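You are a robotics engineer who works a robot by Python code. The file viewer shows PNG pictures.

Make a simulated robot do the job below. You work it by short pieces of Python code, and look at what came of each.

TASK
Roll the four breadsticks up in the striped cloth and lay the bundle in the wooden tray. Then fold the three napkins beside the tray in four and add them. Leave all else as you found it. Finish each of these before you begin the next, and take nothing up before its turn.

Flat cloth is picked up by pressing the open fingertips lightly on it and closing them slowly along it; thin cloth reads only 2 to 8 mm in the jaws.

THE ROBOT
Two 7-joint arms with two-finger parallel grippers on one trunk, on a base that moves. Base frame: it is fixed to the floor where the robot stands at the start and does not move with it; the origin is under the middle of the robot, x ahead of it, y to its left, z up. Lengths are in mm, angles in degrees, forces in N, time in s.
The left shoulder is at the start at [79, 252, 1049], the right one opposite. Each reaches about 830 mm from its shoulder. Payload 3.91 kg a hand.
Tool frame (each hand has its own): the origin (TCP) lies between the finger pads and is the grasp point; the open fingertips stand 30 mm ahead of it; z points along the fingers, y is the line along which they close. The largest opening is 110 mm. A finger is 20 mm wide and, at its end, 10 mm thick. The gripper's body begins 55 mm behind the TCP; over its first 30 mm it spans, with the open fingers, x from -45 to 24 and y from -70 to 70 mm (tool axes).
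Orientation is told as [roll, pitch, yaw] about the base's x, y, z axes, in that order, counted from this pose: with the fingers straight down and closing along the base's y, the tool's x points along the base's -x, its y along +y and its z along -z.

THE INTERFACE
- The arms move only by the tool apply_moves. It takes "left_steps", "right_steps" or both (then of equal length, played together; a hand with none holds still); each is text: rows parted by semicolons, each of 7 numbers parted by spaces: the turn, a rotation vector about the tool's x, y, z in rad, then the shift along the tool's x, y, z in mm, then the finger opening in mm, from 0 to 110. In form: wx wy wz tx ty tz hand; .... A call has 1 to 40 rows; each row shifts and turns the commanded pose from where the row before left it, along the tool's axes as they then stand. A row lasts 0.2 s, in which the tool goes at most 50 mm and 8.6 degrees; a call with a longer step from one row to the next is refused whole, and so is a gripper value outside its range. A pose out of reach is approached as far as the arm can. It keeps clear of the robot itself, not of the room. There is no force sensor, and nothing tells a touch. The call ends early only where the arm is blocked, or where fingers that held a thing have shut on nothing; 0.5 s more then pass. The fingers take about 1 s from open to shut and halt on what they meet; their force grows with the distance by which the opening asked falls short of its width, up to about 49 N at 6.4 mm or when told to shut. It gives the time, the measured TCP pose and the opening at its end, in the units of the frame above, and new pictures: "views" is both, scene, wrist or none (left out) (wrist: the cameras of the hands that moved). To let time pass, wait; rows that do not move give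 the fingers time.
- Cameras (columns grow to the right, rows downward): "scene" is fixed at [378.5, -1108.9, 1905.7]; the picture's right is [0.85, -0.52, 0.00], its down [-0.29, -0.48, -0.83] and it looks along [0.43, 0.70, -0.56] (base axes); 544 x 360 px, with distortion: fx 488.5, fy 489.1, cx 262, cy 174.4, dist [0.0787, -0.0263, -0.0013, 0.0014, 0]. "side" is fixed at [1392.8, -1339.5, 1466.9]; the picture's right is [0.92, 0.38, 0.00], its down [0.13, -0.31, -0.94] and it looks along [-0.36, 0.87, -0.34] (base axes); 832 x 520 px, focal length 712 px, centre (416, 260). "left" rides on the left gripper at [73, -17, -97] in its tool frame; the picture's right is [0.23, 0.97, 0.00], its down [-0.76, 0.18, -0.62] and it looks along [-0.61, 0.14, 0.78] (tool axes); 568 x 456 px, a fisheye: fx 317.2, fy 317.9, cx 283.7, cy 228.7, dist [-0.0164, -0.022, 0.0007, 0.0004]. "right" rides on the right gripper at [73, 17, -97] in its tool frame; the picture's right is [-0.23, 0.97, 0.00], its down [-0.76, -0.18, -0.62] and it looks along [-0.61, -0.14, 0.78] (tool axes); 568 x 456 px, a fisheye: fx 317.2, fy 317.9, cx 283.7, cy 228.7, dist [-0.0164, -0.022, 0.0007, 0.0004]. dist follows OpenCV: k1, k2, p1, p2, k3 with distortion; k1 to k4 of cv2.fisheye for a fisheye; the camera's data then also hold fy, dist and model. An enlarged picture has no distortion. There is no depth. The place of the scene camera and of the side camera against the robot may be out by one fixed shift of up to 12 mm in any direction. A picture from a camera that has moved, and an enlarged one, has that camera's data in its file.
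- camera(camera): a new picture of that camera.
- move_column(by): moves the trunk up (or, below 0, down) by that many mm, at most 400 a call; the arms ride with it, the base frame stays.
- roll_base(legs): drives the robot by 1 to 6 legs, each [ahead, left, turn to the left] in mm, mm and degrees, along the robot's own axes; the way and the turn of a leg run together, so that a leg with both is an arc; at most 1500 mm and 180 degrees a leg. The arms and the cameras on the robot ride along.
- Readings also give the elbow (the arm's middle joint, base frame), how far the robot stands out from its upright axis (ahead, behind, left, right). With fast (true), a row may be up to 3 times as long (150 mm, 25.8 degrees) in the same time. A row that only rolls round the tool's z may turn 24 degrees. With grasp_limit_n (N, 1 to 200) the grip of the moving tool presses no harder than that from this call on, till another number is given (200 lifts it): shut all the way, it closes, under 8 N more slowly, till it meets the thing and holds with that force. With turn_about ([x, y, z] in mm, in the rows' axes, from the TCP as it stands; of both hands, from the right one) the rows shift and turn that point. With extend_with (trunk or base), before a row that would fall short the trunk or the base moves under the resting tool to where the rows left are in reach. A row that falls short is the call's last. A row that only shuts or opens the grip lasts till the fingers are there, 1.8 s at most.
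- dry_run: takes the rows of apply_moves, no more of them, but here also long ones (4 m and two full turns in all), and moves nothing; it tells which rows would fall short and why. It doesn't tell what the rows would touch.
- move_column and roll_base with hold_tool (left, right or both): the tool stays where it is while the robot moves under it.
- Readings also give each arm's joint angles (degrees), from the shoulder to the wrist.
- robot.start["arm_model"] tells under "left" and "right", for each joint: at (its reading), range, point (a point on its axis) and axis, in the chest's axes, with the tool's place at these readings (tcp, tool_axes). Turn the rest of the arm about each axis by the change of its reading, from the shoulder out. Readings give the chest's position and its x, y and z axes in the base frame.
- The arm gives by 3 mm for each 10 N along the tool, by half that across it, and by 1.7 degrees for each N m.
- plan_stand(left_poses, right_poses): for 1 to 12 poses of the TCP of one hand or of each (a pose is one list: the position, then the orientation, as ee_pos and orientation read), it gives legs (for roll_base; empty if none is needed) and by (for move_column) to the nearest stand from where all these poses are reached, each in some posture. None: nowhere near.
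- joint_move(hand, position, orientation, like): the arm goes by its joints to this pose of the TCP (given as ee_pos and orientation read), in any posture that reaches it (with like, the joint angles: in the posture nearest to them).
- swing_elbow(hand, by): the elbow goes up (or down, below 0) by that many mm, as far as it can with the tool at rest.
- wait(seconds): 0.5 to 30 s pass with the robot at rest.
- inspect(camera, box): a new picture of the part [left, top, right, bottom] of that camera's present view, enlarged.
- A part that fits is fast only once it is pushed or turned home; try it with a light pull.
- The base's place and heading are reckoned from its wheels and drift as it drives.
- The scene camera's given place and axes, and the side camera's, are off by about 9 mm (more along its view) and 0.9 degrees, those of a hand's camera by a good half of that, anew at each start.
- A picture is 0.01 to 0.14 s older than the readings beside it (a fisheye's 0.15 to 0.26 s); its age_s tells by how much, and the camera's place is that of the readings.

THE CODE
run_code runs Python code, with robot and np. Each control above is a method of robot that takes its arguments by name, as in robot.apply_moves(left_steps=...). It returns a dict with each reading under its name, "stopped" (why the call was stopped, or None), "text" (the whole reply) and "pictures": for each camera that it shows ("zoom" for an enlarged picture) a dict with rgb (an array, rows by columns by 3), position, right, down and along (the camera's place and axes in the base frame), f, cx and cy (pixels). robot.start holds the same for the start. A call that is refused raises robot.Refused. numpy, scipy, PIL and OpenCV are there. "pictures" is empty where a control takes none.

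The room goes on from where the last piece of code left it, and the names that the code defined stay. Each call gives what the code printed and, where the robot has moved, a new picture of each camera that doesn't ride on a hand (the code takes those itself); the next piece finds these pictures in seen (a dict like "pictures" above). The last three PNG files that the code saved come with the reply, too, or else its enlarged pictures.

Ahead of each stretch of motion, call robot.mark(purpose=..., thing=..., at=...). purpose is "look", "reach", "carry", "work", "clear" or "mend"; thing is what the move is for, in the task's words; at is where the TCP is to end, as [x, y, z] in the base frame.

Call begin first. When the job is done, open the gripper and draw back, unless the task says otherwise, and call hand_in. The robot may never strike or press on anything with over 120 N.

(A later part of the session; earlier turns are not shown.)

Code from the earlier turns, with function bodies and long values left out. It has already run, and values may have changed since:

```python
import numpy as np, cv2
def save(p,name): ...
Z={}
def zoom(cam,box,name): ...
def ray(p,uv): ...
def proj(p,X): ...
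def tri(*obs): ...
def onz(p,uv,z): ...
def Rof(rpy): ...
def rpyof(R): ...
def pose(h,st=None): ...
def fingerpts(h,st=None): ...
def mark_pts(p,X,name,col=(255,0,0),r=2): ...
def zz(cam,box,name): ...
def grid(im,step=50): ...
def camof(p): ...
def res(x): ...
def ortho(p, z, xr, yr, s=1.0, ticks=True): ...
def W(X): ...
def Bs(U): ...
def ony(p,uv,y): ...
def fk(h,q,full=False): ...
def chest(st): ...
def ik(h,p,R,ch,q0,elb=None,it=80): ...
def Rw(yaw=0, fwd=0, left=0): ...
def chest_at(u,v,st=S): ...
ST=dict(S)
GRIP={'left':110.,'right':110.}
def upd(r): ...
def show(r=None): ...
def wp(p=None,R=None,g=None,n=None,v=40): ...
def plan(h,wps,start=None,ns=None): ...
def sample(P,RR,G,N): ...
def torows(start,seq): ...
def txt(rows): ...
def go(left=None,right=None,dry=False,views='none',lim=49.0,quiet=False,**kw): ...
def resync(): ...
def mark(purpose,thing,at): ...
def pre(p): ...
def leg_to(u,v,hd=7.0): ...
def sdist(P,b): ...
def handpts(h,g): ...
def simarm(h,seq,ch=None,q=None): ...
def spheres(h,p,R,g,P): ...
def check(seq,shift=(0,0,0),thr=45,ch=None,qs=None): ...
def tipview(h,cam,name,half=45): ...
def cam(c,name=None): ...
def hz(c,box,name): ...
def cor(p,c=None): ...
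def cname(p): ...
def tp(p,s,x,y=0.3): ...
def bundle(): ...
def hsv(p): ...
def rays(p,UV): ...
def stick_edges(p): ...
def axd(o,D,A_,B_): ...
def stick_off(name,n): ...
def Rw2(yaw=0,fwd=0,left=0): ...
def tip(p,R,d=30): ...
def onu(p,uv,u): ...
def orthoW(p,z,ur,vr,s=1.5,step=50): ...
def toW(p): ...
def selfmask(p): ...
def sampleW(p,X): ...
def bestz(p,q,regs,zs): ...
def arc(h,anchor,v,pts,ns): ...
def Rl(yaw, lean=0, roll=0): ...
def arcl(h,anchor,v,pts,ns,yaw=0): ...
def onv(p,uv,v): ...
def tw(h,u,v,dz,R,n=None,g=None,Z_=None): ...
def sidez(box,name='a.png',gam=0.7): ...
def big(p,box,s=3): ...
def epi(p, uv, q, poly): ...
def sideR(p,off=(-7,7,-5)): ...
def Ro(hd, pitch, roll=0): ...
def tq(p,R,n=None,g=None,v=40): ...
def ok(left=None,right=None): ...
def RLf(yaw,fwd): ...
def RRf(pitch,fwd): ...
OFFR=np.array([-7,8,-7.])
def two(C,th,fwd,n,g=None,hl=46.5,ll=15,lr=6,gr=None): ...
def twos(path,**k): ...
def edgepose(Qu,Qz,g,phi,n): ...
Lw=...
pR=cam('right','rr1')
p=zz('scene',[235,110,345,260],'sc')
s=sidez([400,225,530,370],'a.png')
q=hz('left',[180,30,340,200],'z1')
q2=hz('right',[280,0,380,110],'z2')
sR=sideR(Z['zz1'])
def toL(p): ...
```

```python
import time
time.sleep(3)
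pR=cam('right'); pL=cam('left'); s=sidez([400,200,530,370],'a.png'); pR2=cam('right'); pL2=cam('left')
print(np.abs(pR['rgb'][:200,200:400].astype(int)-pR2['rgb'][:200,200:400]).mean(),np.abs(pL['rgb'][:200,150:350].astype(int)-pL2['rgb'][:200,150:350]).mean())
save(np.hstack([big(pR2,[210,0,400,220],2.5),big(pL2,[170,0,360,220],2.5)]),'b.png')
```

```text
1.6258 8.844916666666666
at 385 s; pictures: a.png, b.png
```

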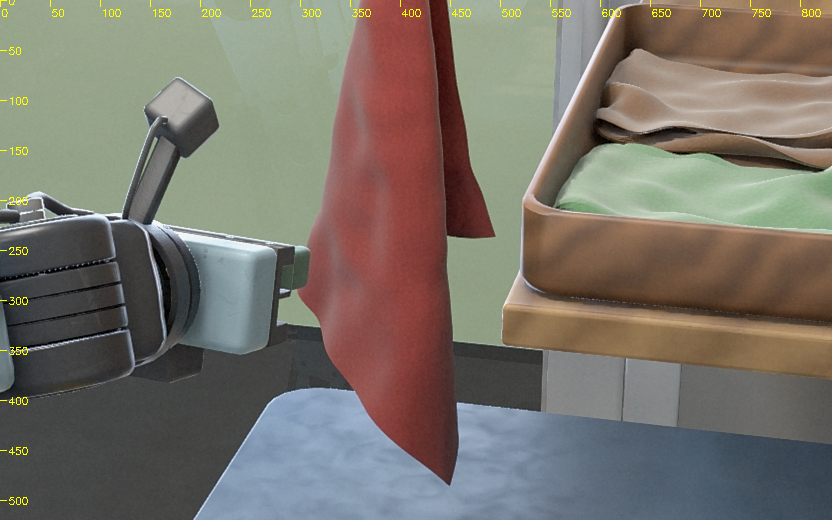

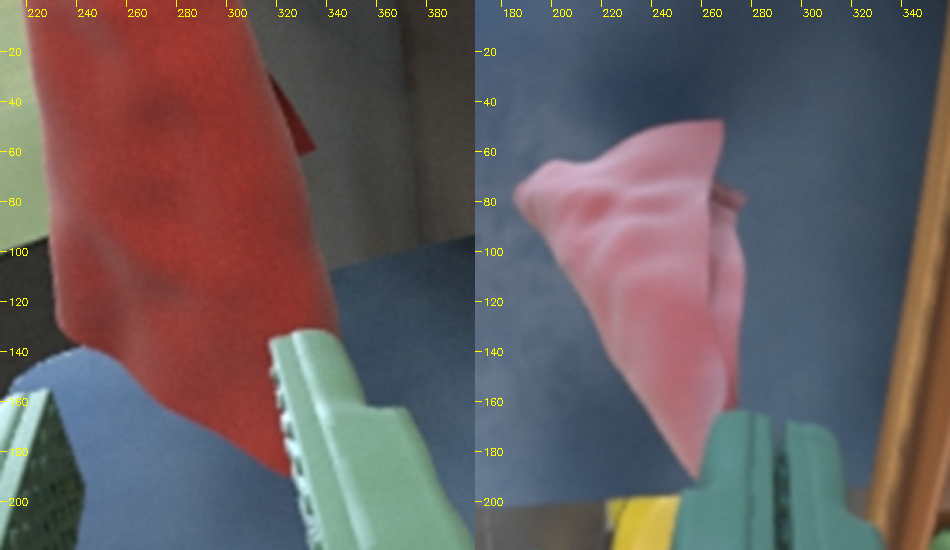

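```python
X,e=tri((s,(495,237)),(toL(pR2),(335,59))); print('side+right',np.round(W(X)),e)
for b in[(269,47),(278,80),(273,86)]:
    X,e=tri((s,(495,237)),(cor(pL2),b)); Y,e2=tri((toL(pR2),(335,59)),(cor(pL2),b)); Z_,e3=tri((s,(450,485)),(cor(pL2),b)); print(b,np.round(W(X)),e,np.round(W(Y)),e2,'D?',np.round(W(Z_)),e3)
p=zz('scene',[235,130,345,280],'sc'); save(grid(p['rgb']),'b.png'); sc=cor(p)
q=hz('left',[230,35,310,115],'z1'); save(grid(q['rgb']),'c.png')
```

```text
side+right [1025. -296. 1016.] [0.2, 0.2]
(269, 47) [1014. -258. 1001.] [5.4, 5.4] [1022. -262.  999.] [13.3, 13.3] D? [1020. -279.  846.] [19.5, 19.5]
(278, 80) [1023. -300. 1017.] [2.8, 2.8] [1022. -301. 1018.] [1.8, 1.8] D? [1031. -335.  876.] [21.7, 21.7]
(273, 86) [1020. -307. 1019.] [6.5, 6.5] [1017. -309. 1021.] [3.7, 3.7] D? [1028. -344.  879.] [16.6, 16.6]
at 385 s; pictures: b.png, c.png
```

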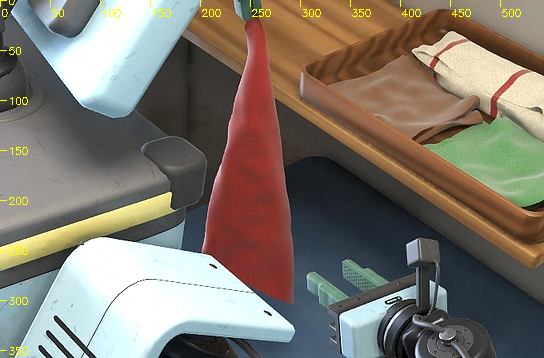

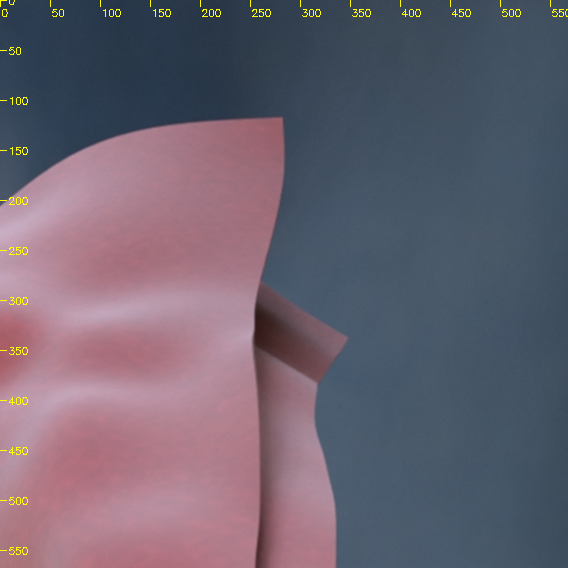

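```python
Lw=[tq((958,-297,1296),RLf(-140,13),6,0),tq((950,-298,1302),RLf(-180,12),7,0)]
Rr=[tq((938,-462,1052),Ro(84,11),6,30),tq((942,-425,1044),Ro(88,8),7,26)]
if ok(Lw,Rr):
    mark('reach','red napkin',Rr[-1]['p']); go(left=Lw,right=Rr)
time.sleep(3.2)
pR=cam('right','rr1'); pL=cam('left','rl3'); s=sidez([380,200,520,370],'a.png')
```

```text
dry 13 rows: every row is in reach
left maxerr 0.1 end q [ 121.   28.  -71.  104.  107. -110.  -99.] elb [ 858.  -21. 1390.] {}
right maxerr 0.1 end q [ 56.  51. -73. 114. -39.  28. -84.] elb [ 761. -896. 1112.] {}
between arms (266, 12, 'finger', 'cam')
13 rows
left tcp [ 942.5 -297.4 1330.3] z [ 20.   0. -98.] y [  -0. -100.   -0.] w 1.2 elb [ 834.8  -11.9 1423.1] q [ 129.   30.  -82.  104.  112. -103. -102.] err [-1.3  0.6 -1. ]
right tcp [ 940.3 -454.9 1046.4] z [  3.  99. -14.] y [100.  -3.  -0.] w 27.8 elb [ 759.7 -895.3 1110. ] q [ 55.  51. -72. 114. -39.  28. -84.] err [-0.7 -0.2 -1.8]
t 387.8 chest [ 559.7 -403.3 1261.6] 7.4 col [-512.0, 2.0]
at 390 s; pictures: scene, side, rr1.png, rl3.png, a.png
```

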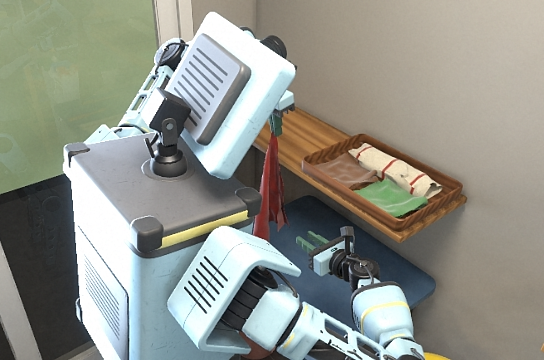

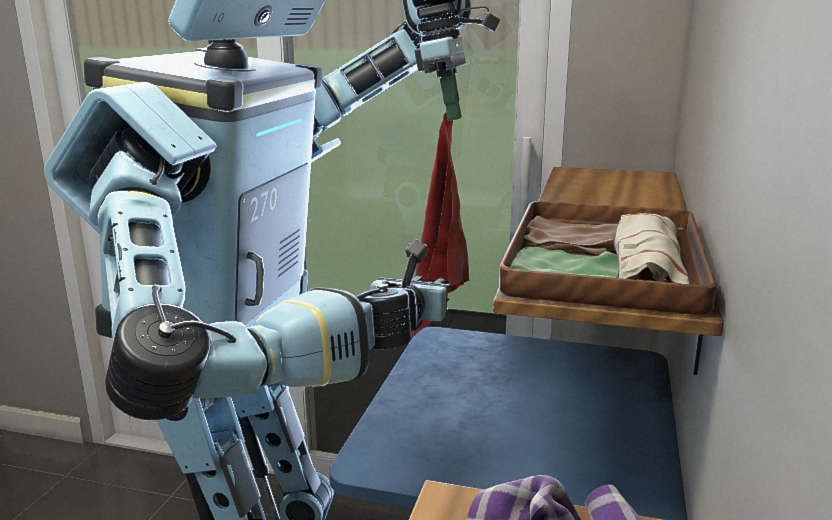

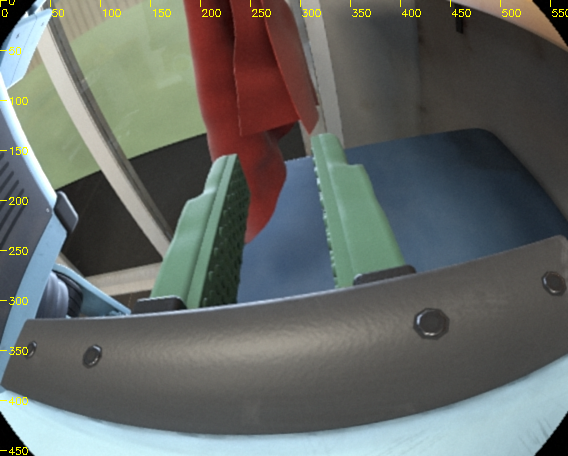

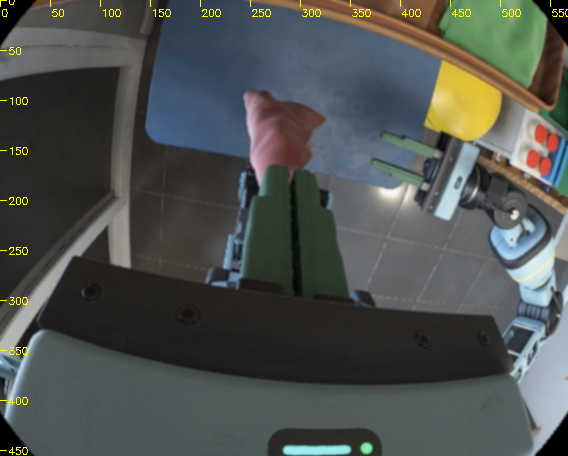

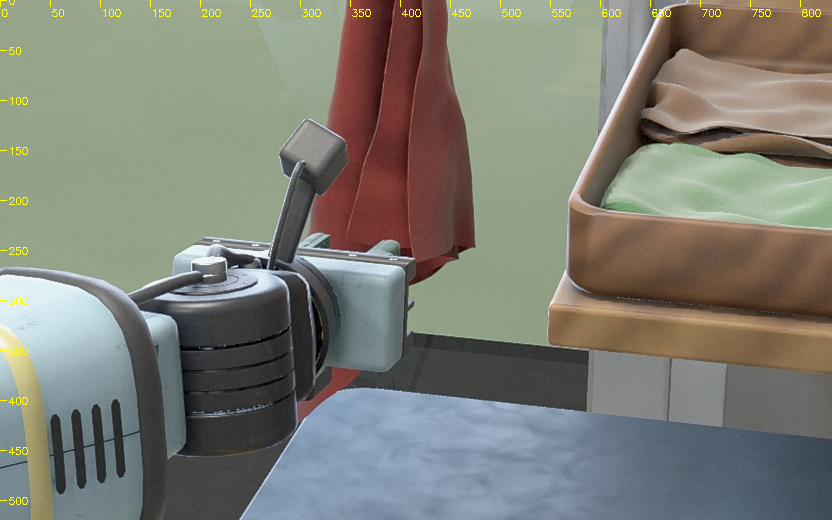

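```python
p=zz('scene',[240,175,330,260],'sc'); save(grid(p['rgb']),'b.png'); scR=sideR(p)
q=hz('right',[195,40,335,180],'z1'); save(grid(np.clip((q['rgb']/255.)**0.8*320,0,255).astype(np.uint8)),'c.png')
```

```text
at 390 s; pictures: b.png, c.png
```

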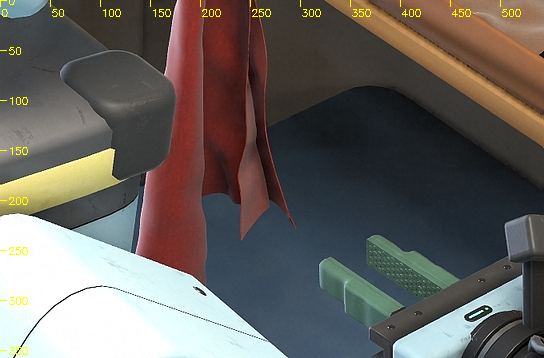

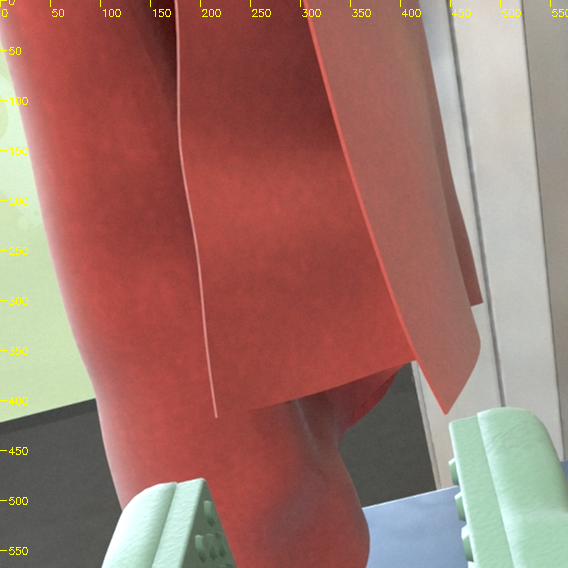

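```python
sR=sideR(Z['zz1'])
for nm,a,b in[('B',(216,417),(244,240)),('C',(446,414),(296,231)),('B edge',(178,120),(241,160)),('low',(415,360),(271,203))]:
    X,e=tri((cor(q),a),(scR,b)); print(nm,np.round(W(X)),e, np.round(proj(sR,X[None])[0]))
for a in[(347,240),(365,160)]:
    X,e=tri((cor(q),(178,120)),(sR,a)); print(a,np.round(W(X)),e)
```

```text
B [ 917. -358. 1024.] [0.1, 0.1] [348. 241.]
C [ 957. -364. 1016.] [0.6, 0.6] [413. 264.]
B edge [ 926. -339. 1069.] [3.5, 3.5] [372. 159.]
low [ 956. -339. 1018.] [3.7, 3.7] [421. 245.]
(347, 240) [ 970. -603. 1125.] [9.2, 9.2]
(365, 160) [ 924. -342. 1067.] [1.4, 1.4]
at 390 s; pictures: none, as the robot has not moved
```

```python
B=np.array([917,-358,1024.]); up=np.array([7.5,17,44.]); up/=np.linalg.norm(up)
for uv in[(260,407),(300,397),(360,378),(415,360)]:
    o,d=ray(cor(q),uv); o,d=W(o),W(d); t=((B-o)@up)/(d@up); X=o+d*t; e=X-B; print(uv,np.round(X),np.round(np.degrees(np.arctan2(e[1],e[0]))),np.round(proj(scR,Bs(X)[None])[0]))
```

```text
(260, 407) [ 924. -353. 1021.] 36.0 [248. 235.]
(300, 397) [ 931. -345. 1017.] 44.0 [247. 230.]
(360, 378) [ 942. -325. 1007.] 53.0 [241. 219.]
(415, 360) [ 954. -302.  996.] 56.0 [233. 208.]
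at 390 s; pictures: none, as the robot has not moved
```

```python
Lw=[tq((968,-298,1302),RLf(-154,12),6,0)]; Rr=[tq((952,-418,1042),Ro(72,10),6,26)]
if ok(Lw,Rr):
    mark('reach','red napkin',Rr[-1]['p']); go(left=Lw,right=Rr)
time.sleep(3.2)
pR=cam('right','rr1'); p=zz('scene',[245,175,335,260],'sc'); save(grid(p['rgb']),'b.png'); scR=sideR(p)
q=hz('right',[205,40,345,180],'z1'); save(grid(np.clip((q['rgb']/255.)**0.8*320,0,255).astype(np.uint8)),'c.png')
```

```text
dry 6 rows: every row is in reach
left maxerr 0.1 end q [ 131.   29.  -86.  101.  112. -100.  -79.] elb [ 832.  -16. 1430.] {}
right maxerr 0.0 end q [ 68.  53. -92. 124. -47.  -2. -71.] elb [ 775. -904. 1151.] {}
between arms (255, 5, 'finger', 'cam')
6 rows
left tcp [ 961.5 -298.  1330.6] z [ 21.  -0. -98.] y [ 43. -90.   9.] w 1.2 elb [ 832.4  -15.7 1429. ] q [ 130.   29.  -86.  101.  112. -100.  -80.] err [-0.3  0.  -0.7]
right tcp [ 942.9 -445.9 1045.5] z [ 30.  94. -17.] y [ 95. -31.   0.] w 27.8 elb [ 772.5 -904.  1146.1] q [ 67.  53. -90. 124. -47.  -1. -72.] err [ 0.   0.2 -1.7]
t 391.8 chest [ 559.5 -403.3 1262.1] 7.2 col [-512.0, 2.0]
at 394 s; pictures: scene, side, rr1.png, b.png, c.png
```

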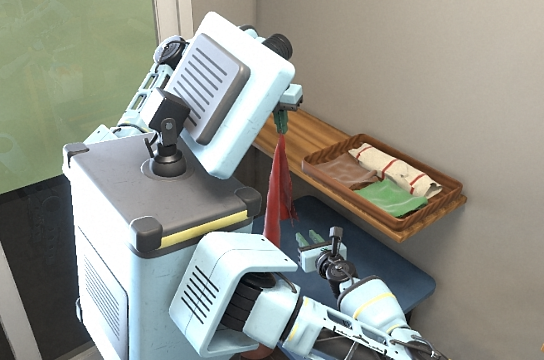

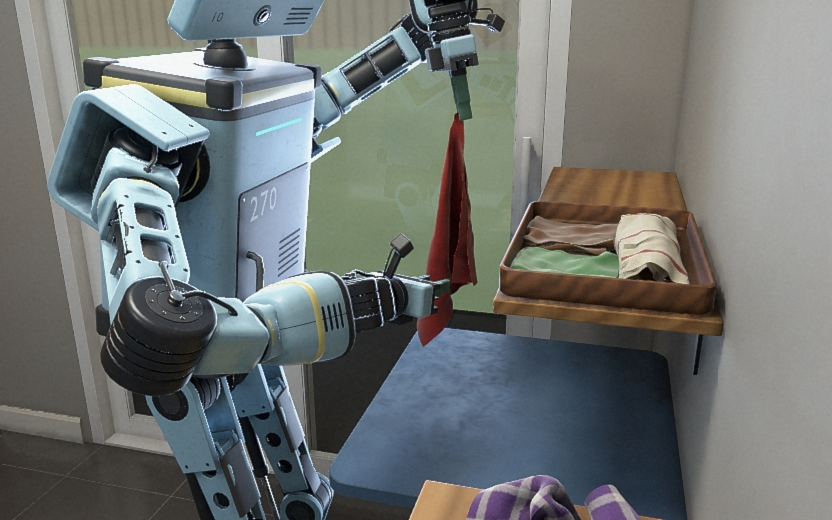

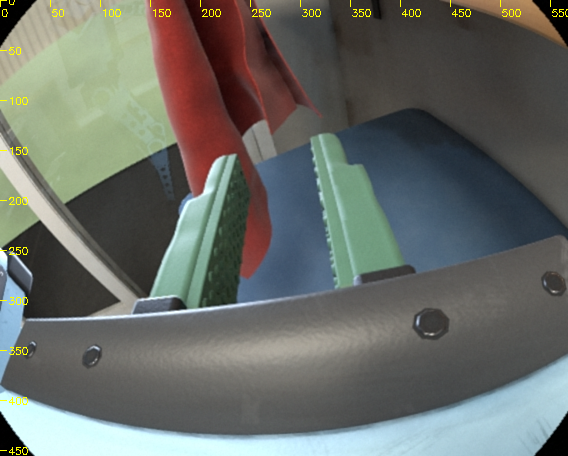

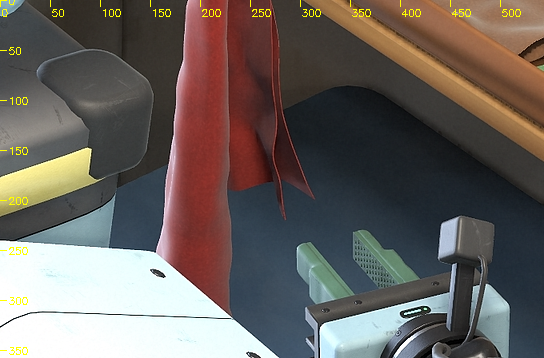

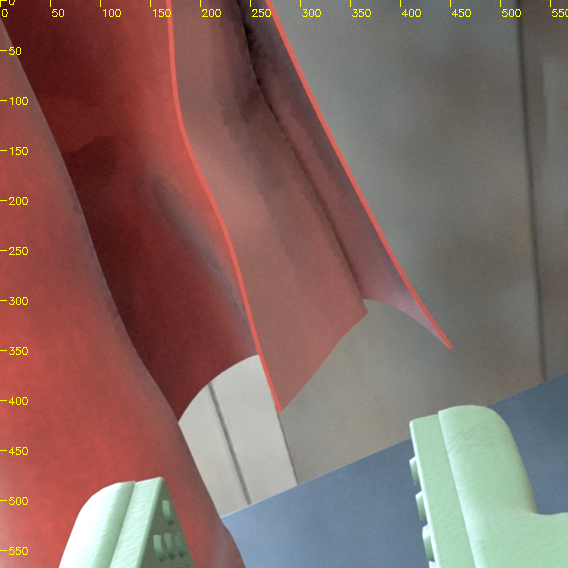

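```python
for nm,a,b in[('B',(280,411),(285,220)),('C',(451,348),(314,199)),('low',(366,312),(279,180)),('edge',(178,125),(258,125))]:
    X,e=tri((cor(q),a),(scR,b)); print(nm,np.round(W(X)),e)
s=sidez([410,220,500,320],'a.png')
```

```text
B [ 961. -369. 1026.] [0.0, 0.0]
C [ 996. -358. 1019.] [1.0, 1.0]
low [ 992. -326. 1015.] [2.2, 2.2]
edge [ 972. -320. 1061.] [8.0, 8.0]
at 394 s; pictures: a.png
```

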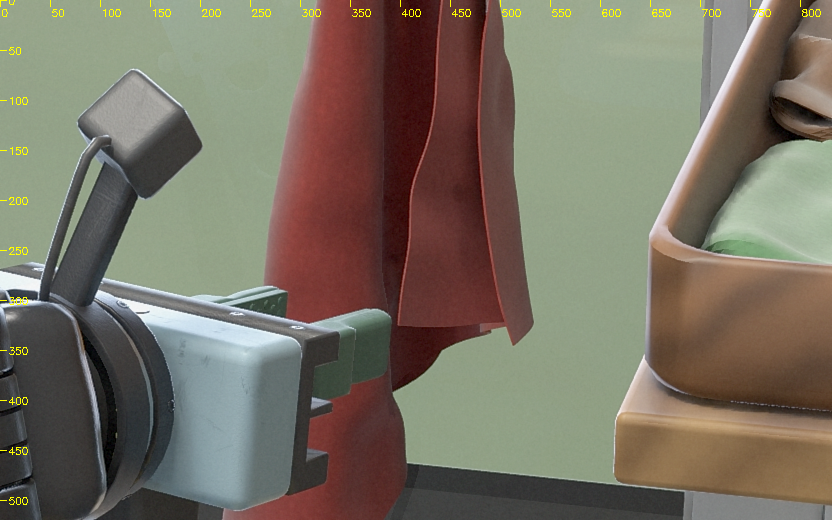

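```python
RC=Ro(70,15); PC=np.array([970.5,-352,1033.5])
Rr=[tq((958,-386,1041),Ro(71,13),2,26),tq(PC,RC,3,26)]
if ok(None,Rr):
    mark('reach','red napkin',Rr[-1]['p']); go(right=Rr)
    pR=cam('right','br2'); q=hz('right',[190,60,370,240],'z1'); save(grid(q['rgb']),'c.png'); p=zz('scene',[255,180,335,255],'sc'); save(grid(p['rgb']),'b.png'); scR=sideR(p)
```

```text
dry 5 rows: every row is in reach
right maxerr 0.5 end q [  88.   38. -112.  120.  -34.  -17.  -72.] elb [ 856. -836. 1204.] {}
between arms (195, 4, 'finger', 'cam')
5 rows
left tcp [ 961.3 -297.8 1330.2] z [ 21.   0. -98.] y [ 43. -90.   9.] w 1.2 elb [ 832.4  -15.7 1429. ] q [ 130.   29.  -86.  101.  112. -100.  -79.] err [-0.5  0.2 -1.1]
right tcp [ 959.9 -379.2 1039.9] z [ 33.  91. -26.] y [ 94. -34.  -0.] w 27.8 elb [ 855.7 -835.5 1203. ] q [  88.   38. -112.  120.  -34.  -17.  -72.] err [-0.6  0.  -1.4]
t 395.0 chest [ 559.3 -403.3 1262.1] 7.2 col [-512.0, 2.0]
at 395 s; pictures: scene, side, br2.png, c.png, b.png
```

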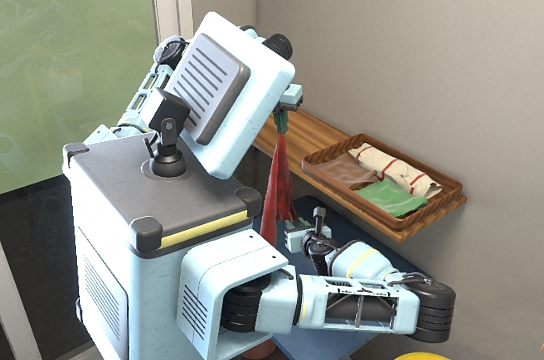

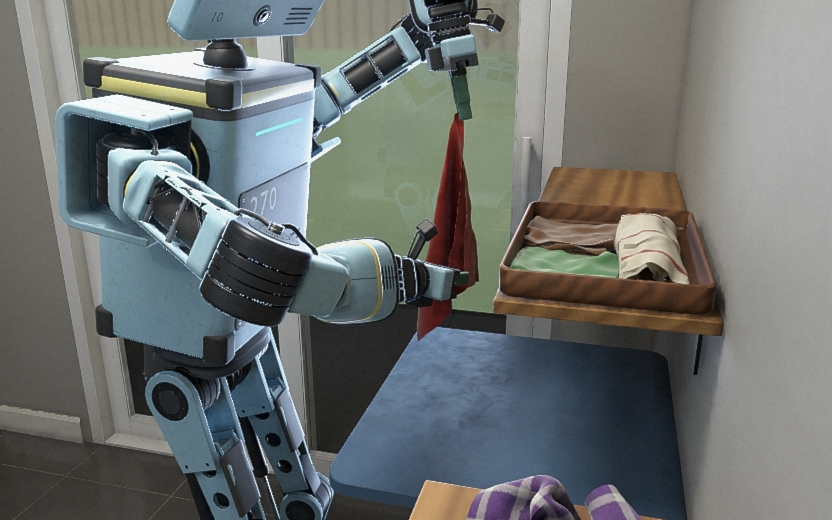

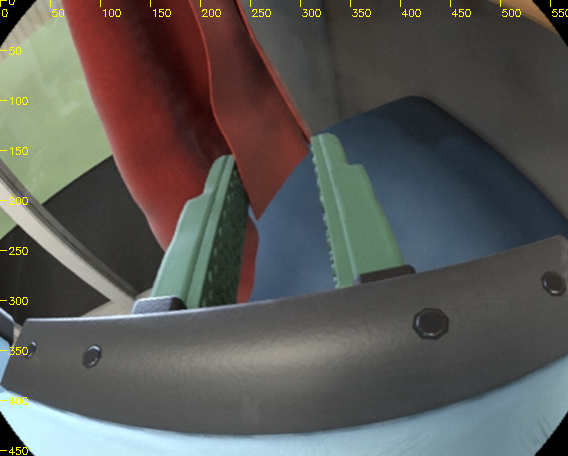

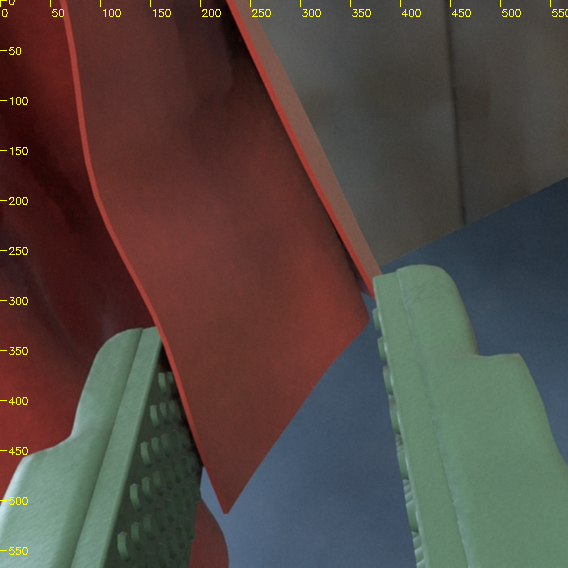

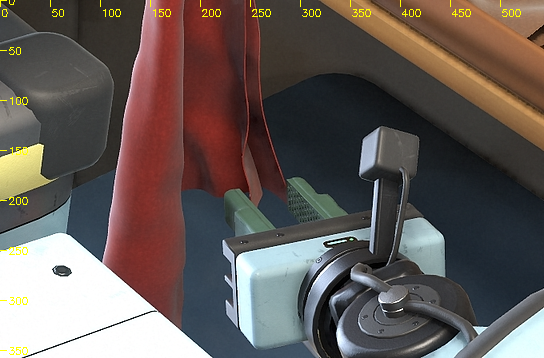

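```python
GRIP['right']=27; mark('work','red napkin',tip(PC,RC))
r=go(right=[tq(PC,RC,4,0),tq(PC,RC,1,0)])
Lw=[tq((962,-285,1270),RLf(-135,10),3,0),tq((945,-255,1205),RLf(-110,5),4,0),tq((918,-220,1138),RLf(-93,0),4,0),tq((872,-207,1094),RLf(-90,-5),4,0)]
Rr=[tq((968,-372,1044),Ro(78,30),3,0),tq((948,-412,1072),Ro(86,55),4,0),tq((914,-450,1100),Ro(90,78),4,0),tq((865,-467,1095),RRf(88,-5),4,0)]
if ST['right_gripper_width']>1 and ok(Lw,Rr):
    mark('work','red napkin',Rr[-1]['p']); go(left=Lw,right=Rr)
time.sleep(2)
pR=cam('right','br3'); pL=cam('left','bl3'); s=sidez([320,170,520,440],'a.png')
```

```text
5 rows
left tcp [ 961.3 -297.8 1330.3] z [ 21.  -0. -98.] y [ 43. -90.   9.] w 1.2 elb [ 832.4  -15.7 1429. ] q [ 130.   29.  -86.  101.  112. -100.  -79.] err [-0.5  0.2 -1. ]
right tcp [ 960.2 -379.  1039.8] z [ 33.  91. -26.] y [ 94. -34.  -0.] w 1.5 elb [ 855.7 -835.5 1203. ] q [  88.   38. -112.  120.  -34.  -17.  -72.] err [-0.4  0.2 -1.5]
t 396.5 chest [ 559.3 -403.4 1262.1] 7.2 col [-512.0, 2.0]
dry 15 rows: every row is in reach
left maxerr 0.4 end q [ 119.   50. -104.  131.  108.  -84.  -13.] elb [ 799.   86. 1342.] {}
right maxerr 0.5 end q [ 161.   -2. -145.  123.  -15.   38.  -45.] elb [ 750. -628. 1546.] {}
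between arms (107, 7, 'body', 'cam')
15 rows
left tcp [ 873.7 -205.9 1123.5] z [  -9.    0. -100.] y [100.   0.  -9.] w 1.2 elb [ 798.7   86.3 1342.9] q [ 120.   50. -104.  131.  108.  -84.  -12.] err [-0.9  1.1 -0.4]
right tcp [ 867.1 -468.3 1123.2] z [  -9.    4. -100.] y [100.  -0.  -9.] w 1.5 elb [ 770.7 -657.9 1534. ] q [ 157.    4. -141.  124.  -27.   40.  -34.] err [-0.5 -0.2 -1.7]
t 400.0 chest [ 559.9 -403.3 1261.6] 7.4 col [-512.0, 2.0]
at 403 s; pictures: scene, side, br3.png, bl3.png, a.png
```

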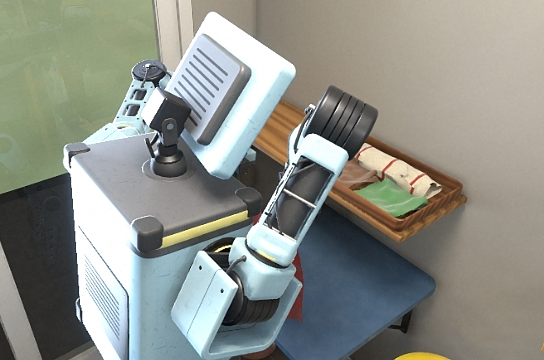

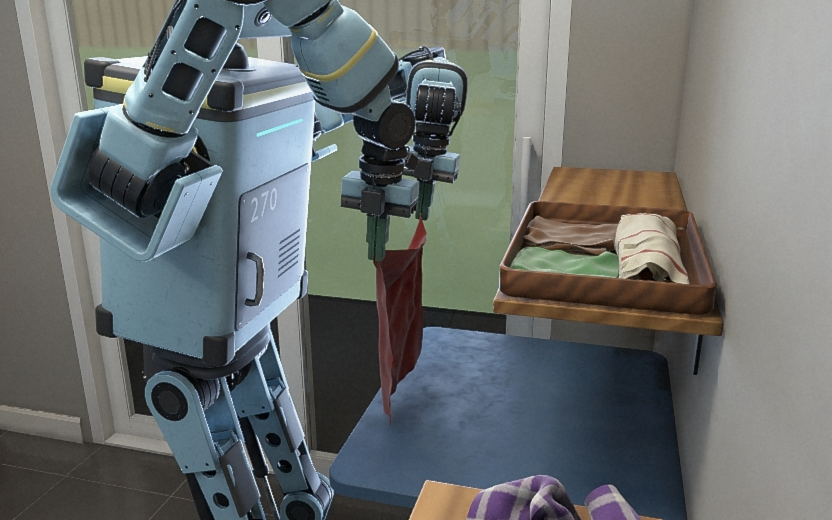

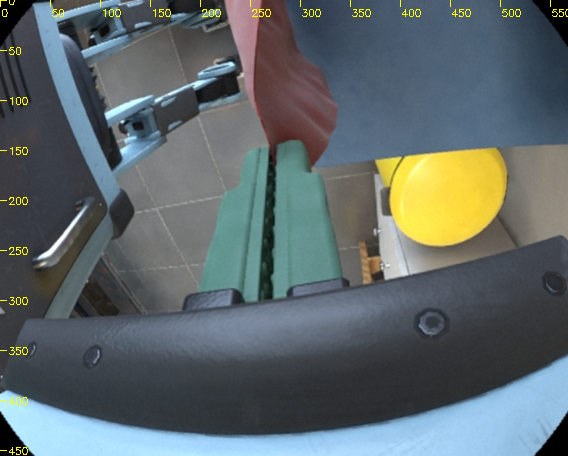

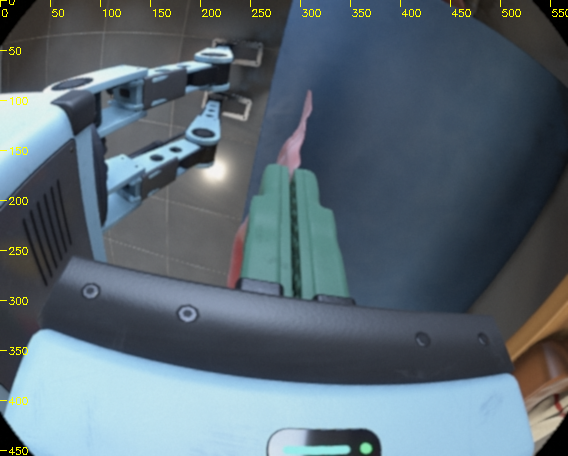

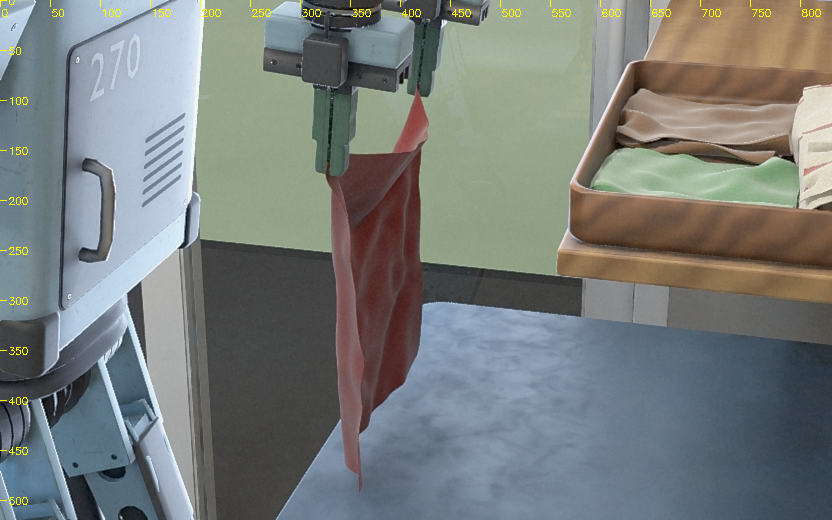

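```python
print('bottom R',np.round(onv(s,(360,491),-480)),'bottom L',np.round(onv(s,(420,345),-205)),np.round(onv(s,(402,385),-260)))
p=zz('scene',[230,170,330,330],'sc'); save(grid(p['rgb']),'b.png')
s2=sidez([365,205,445,285],'a.png')
path=[(866,1080,-6,2),(885,1056,-4,2),(930,1022,0,2),(985,965,7,3),(1030,915,15,3)]
Lw=[tq((u,-195,z),RLf(-90,f),n,0) for u,z,f,n in path]; Rr=[tq((u-7,-474,z+1),RRf(88,f),n,0) for u,z,f,n in path]
ok(Lw,Rr)
```

```text
bottom R [ 889. -480.  796.] bottom L [ 873. -205.  809.] [ 868. -260.  788.]
dry 12 rows: every row is in reach
left maxerr 0.2 end q [  99.   42. -116.  110.   67.  -62.  -15.] elb [ 843.   54. 1255.] {'shelf/body': (24, 10)}
right maxerr 0.4 end q [ 122.    2. -147.  104.  -94.   31.    9.] elb [ 894. -652. 1376.] {'shelf/body': (29, 11), 'trayF/body': (42, 10)}
between arms (130, 0, 'body', 'cam')
at 403 s; pictures: scene, side, b.png, a.png
```

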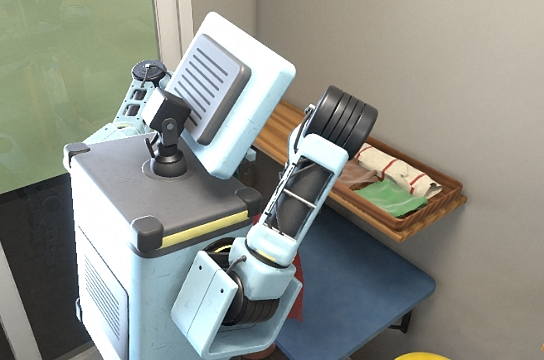

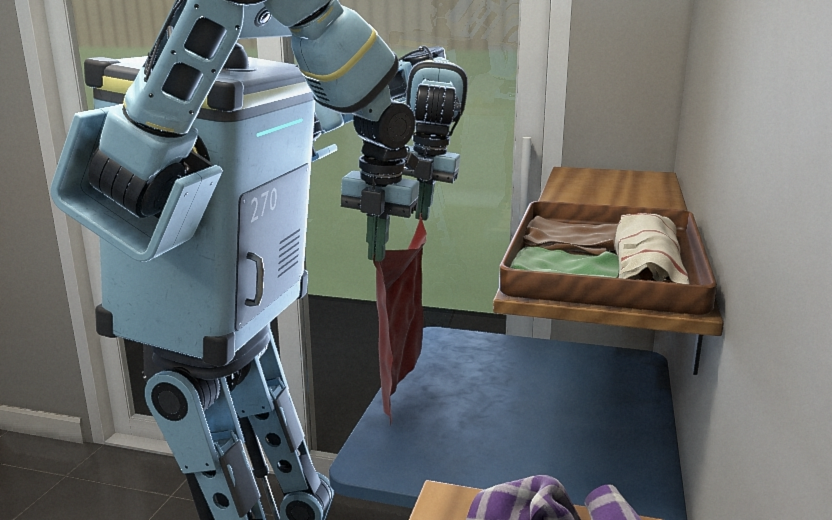

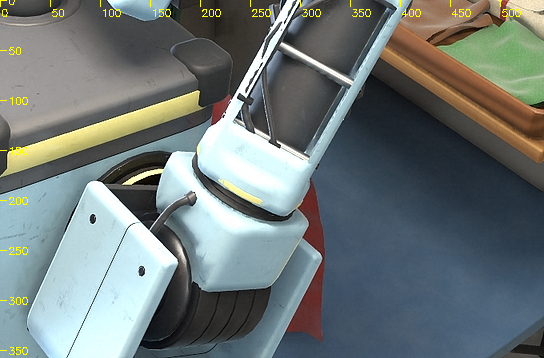

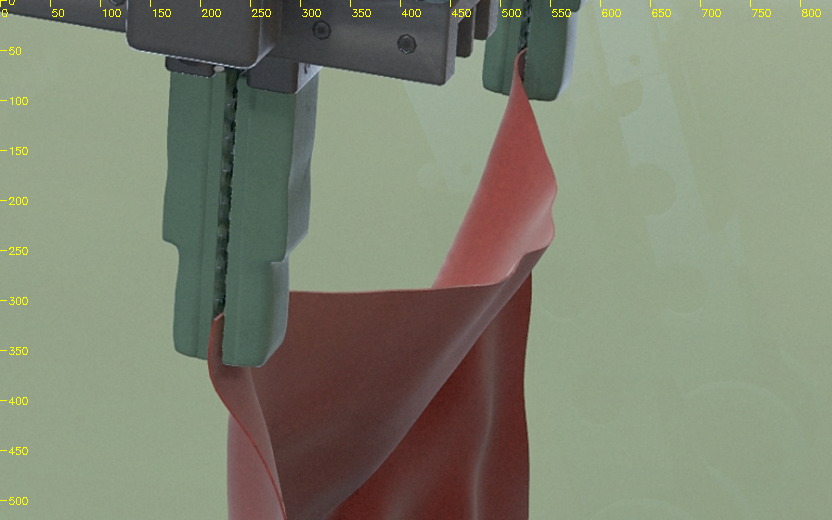

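```python
path=[(868,1098,-6,3),(880,1078,-4,1),(925,1040,0,2),(985,978,7,3),(1032,925,16,3),(1015,895,26,2),(960,865,32,2),(915,825,32,2),(892,793,32,2)]
Lw=[tq((u,-192,z),RLf(-90,f),n,0) for u,z,f,n in path]; Rr=[tq((u-7,-474,z+(6 if z>800 else -7)),RRf(88,f),n,0) for u,z,f,n in path]
ok(Lw,Rr)
```

```text
dry 20 rows: every row is in reach
left maxerr 0.2 end q [  74.   45. -127.  126.    6.  -72.   23.] elb [ 801.   69. 1142.] {'shelf/body': (19, 10), 'table/finger': (11, 19)}
right maxerr 0.1 end q [  91.    0. -146.  117. -155.   72.   60.] elb [ 909. -640. 1197.] {'shelf/body': (23, 10), 'trayF/body': (30, 10), 'table/finger': (3, 19)}
between arms (129, 0, 'body', 'cam')
at 403 s; pictures: scene, side
```

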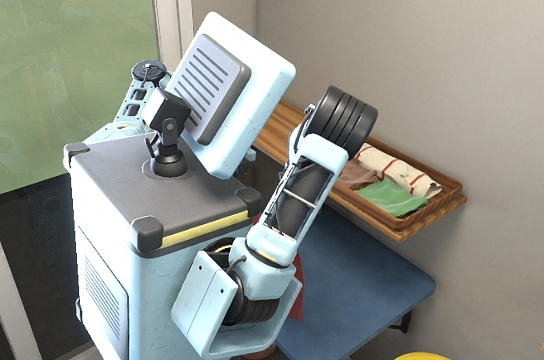

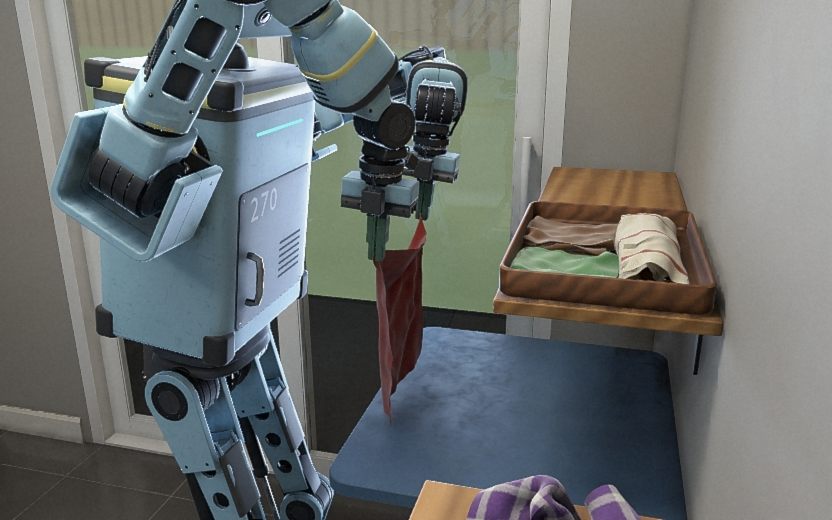

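```python
Lw=[tq((846,-192,1092),RLf(-90,-9),4,0)]; Rr=[tq((839,-474,1099),RRf(88,-9),4,0)]
if ok(Lw,Rr):
    mark('work','red napkin',Rr[-1]['p']); go(left=Lw,right=Rr)
time.sleep(2)
pR=cam('right','br3'); pL=cam('left','bl3'); s=sidez([320,170,520,440],'a.png')
```

```text
dry 4 rows: every row is in reach
left maxerr 0.1 end q [ 120.   54. -105.  134.  111.  -86.  -13.] elb [ 785.  100. 1337.] {}
right maxerr 0.0 end q [ 157.    6. -139.  126.  -25.   43.  -34.] elb [ 768. -672. 1535.] {}
between arms (123, 0, 'body', 'cam')
4 rows
left tcp [ 849.6 -191.1 1120.8] z [-16.   0. -99.] y [ 99.  -0. -16.] w 1.2 elb [ 785.3  101.  1336. ] q [ 120.   54. -105.  134.  111.  -86.  -14.] err [-1.   0.9 -0.8]
right tcp [ 843.5 -474.9 1127.3] z [-16.   4. -99.] y [ 99.  -0. -16.] w 1.5 elb [ 782.6 -690.6 1522.9] q [ 154.   10. -136.  126.  -31.   45.  -28.] err [-0.2  0.1 -1.3]
t 404.2 chest [ 559.9 -403.4 1261.3] 7.4 col [-512.0, 2.0]
at 406 s; pictures: scene, side, br3.png, bl3.png, a.png
```

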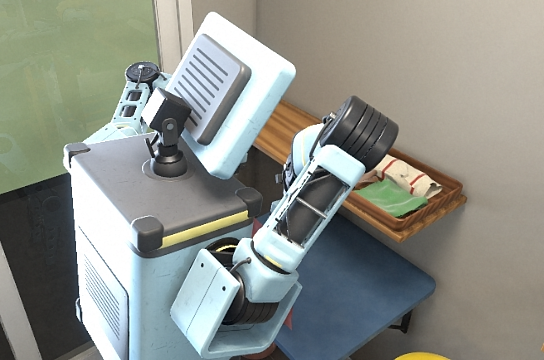

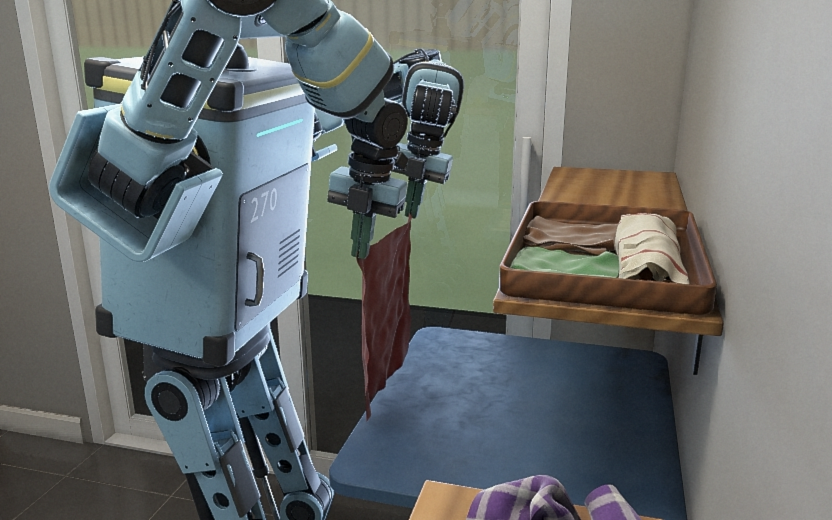

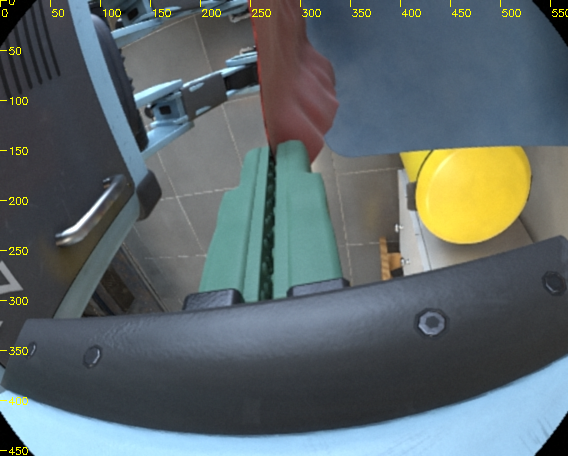

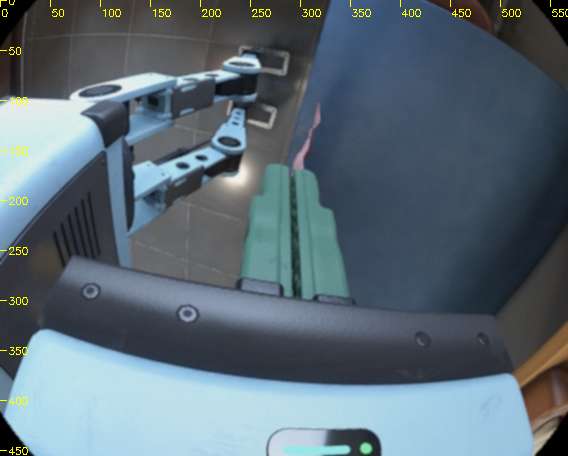

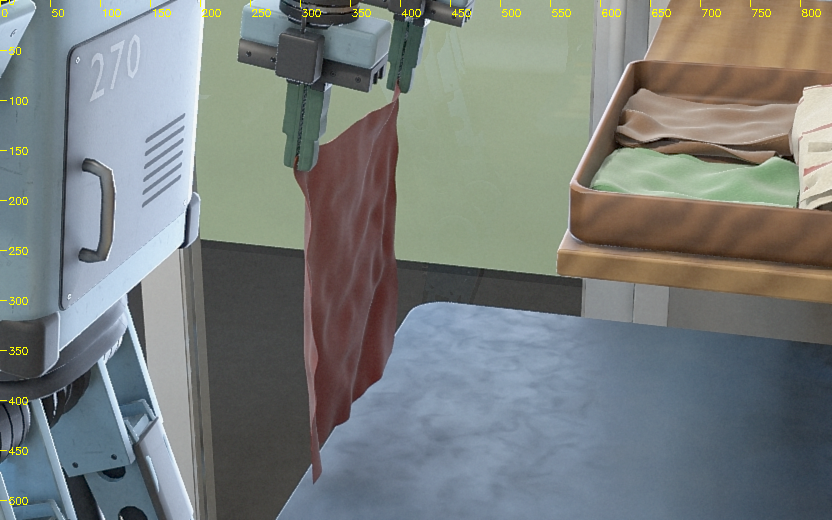

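```python
path=[(858,1074,-8,2),(895,1054,-4,2),(937,1018,2,2),(990,963,10,3),(1036,914,19,3)]
Lw=[tq((u,-190,z),RLf(-90,f),n,0) for u,z,f,n in path]; Rr=[tq((u-7,-475,z+7),RRf(88,f),n,0) for u,z,f,n in path]
if ok(Lw,Rr):
    mark('work','red napkin',Rr[-1]['p']); go(left=Lw,right=Rr)
pR=cam('right','br3'); pL=cam('left','bl3'); s=sidez([340,300,560,470],'a.png')
```

```text
dry 12 rows: every row is in reach
left maxerr 0.4 end q [  99.   44. -116.  111.   61.  -61.  -12.] elb [ 838.   60. 1251.] {'shelf/body': (28, 11)}
right maxerr 0.4 end q [ 123.    2. -147.  106. -103.   32.   18.] elb [ 892. -651. 1380.] {'shelf/body': (31, 11), 'trayF/body': (42, 10)}
between arms (142, 0, 'body', 'cam')
12 rows
left tcp [1025.5 -189.7  941.8] z [ 32.   0. -95.] y [95. -0. 32.] w 1.2 elb [ 837.5   60.7 1252. ] q [  99.   44. -117.  112.   61.  -61.  -12.] err [-0.7  0.3 -0.6]
right tcp [1019.5 -475.1  947.9] z [ 33.   4. -94.] y [95.  0. 33.] w 1.5 elb [ 903.  -727.4 1307.1] q [ 109.   17. -128.  106. -111.   52.    8.] err [ 0.3  1.  -1.4]
t 408.7 chest [ 559.9 -403.4 1261.8] 7.3 col [-512.0, 2.0]
at 409 s; pictures: scene, side, br3.png, bl3.png, a.png
```

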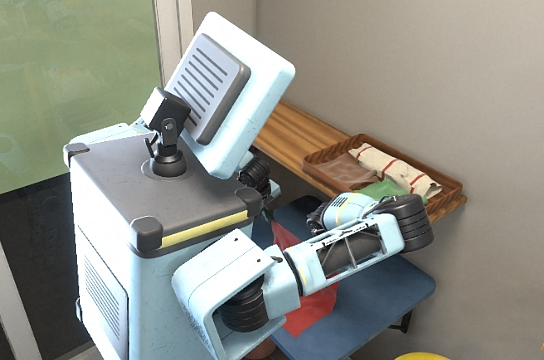

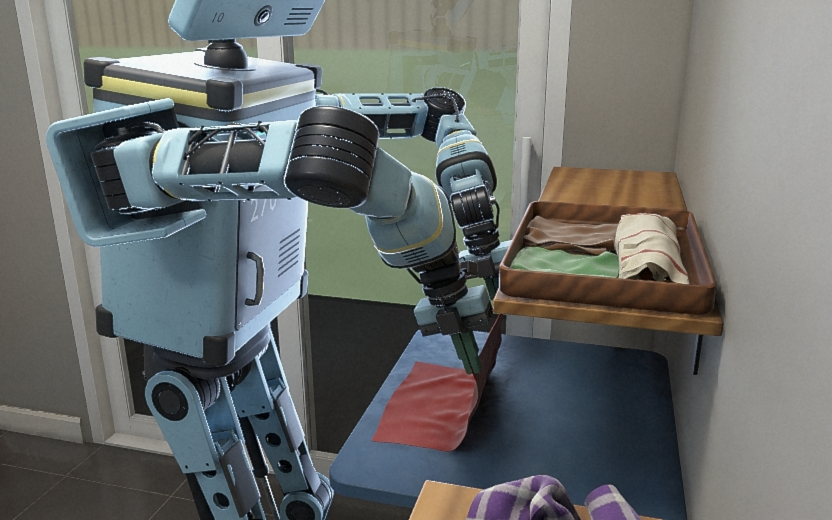

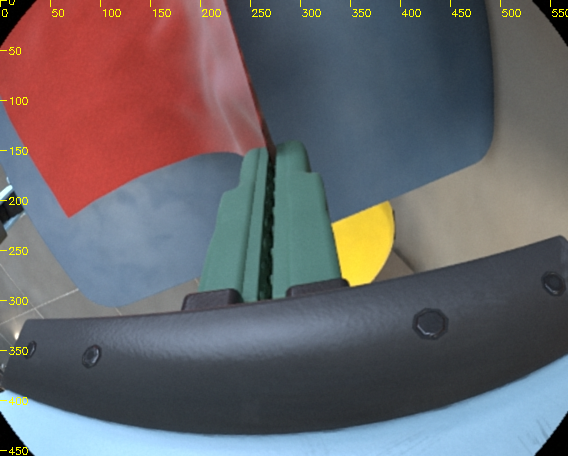

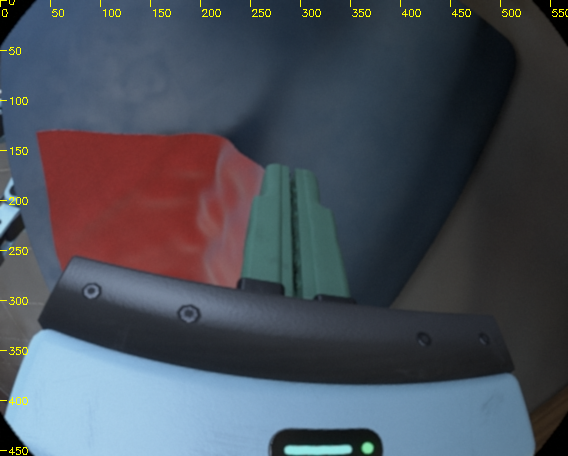

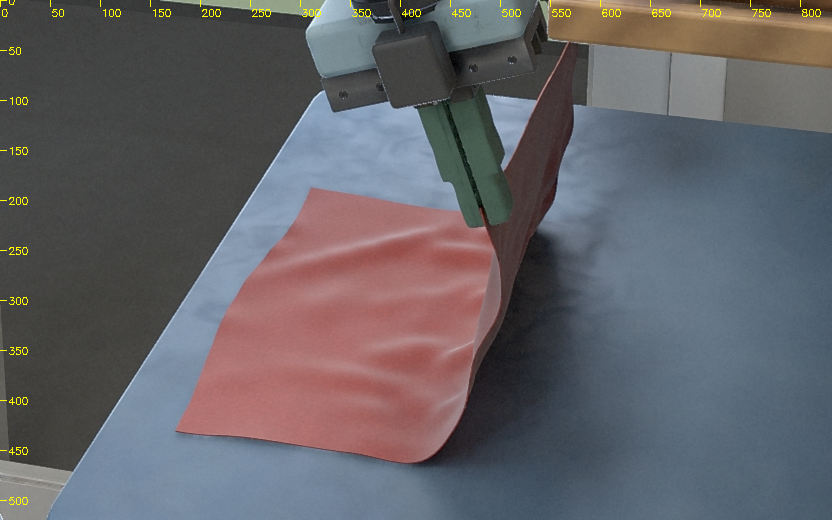

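```python
cR=W(onz(s,(176,432),784)); cL=W(onz(s,(311,187),784)); print(cR,cL,np.linalg.norm(cR-cL))
print(W(onz(cor(pR),(69,217),778)),W(onz(cor(pL),(38,133),784)),W(onz(s,(410,462),784)),W(onz(s,(460,210),784)),W(onz(s,(225,315),784)))
```

```text
[ 866.1 -518.1  784. ] [ 861.9 -214.7  784. ] 303.45680819381056
[ 862.5 -506.1  778. ] [ 865.2 -213.5  784. ] [ 997.8 -511.8  784. ] [ 966.7 -220.4  784. ] [ 855.2 -391.2  784. ]
at 409 s; pictures: none, as the robot has not moved
```

```python
Lp=[((1005,-198,900),26,2),((950,-209,868),30,2),((908,-217,825),32,2),((886,-220,793),33,3)]
Rp=[((998,-481,899),27,2),((941,-490,865),31,2),((897,-498,820),32,2),((875,-501,786),32,3)]
Lw=[tq(p,RLf(-90,f),n,0) for p,f,n in Lp]; Rr=[tq(p,RRf(90,f),n,0) for p,f,n in Rp]
if ok(Lw,Rr):
    mark('work','red napkin',Rr[-1]['p']); go(left=Lw,right=Rr)
    pR=cam('right','br3'); pL=cam('left','bl3'); s=sidez([345,325,525,475],'a.png')
```

```text
dry 9 rows: every row is in reach
left maxerr 0.4 end q [  73.   40. -127.  126.    6.  -77.   26.] elb [ 817.   44. 1129.] {'table/finger': (11, 8)}
right maxerr 0.3 end q [  86.   10. -142.  120. -159.   78.   52.] elb [ 900. -693. 1169.] {'table/finger': (4, 8)}
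between arms (134, 8, 'body', 'cam')
9 rows
left tcp [ 867.8 -218.8  817.3] z [ 54.  -0. -84.] y [84. -0. 54.] w 1.2 elb [ 804.5   52.2 1119. ] q [  69.   42. -123.  126.    5.  -77.   22.] err [-1.9  1.2 -0.9]
right tcp [ 858.8 -500.1  810.5] z [ 53.   1. -85.] y [85. -0. 53.] w 1.5 elb [ 894.2 -709.3 1156. ] q [  83.   13. -139.  120. -160.   79.   48.] err [-0.3  0.9 -0.9]
t 411.3 chest [ 560.2 -403.5 1261.5] 7.4 col [-512.0, 2.0]
at 411 s; pictures: scene, side, br3.png, bl3.png, a.png
```

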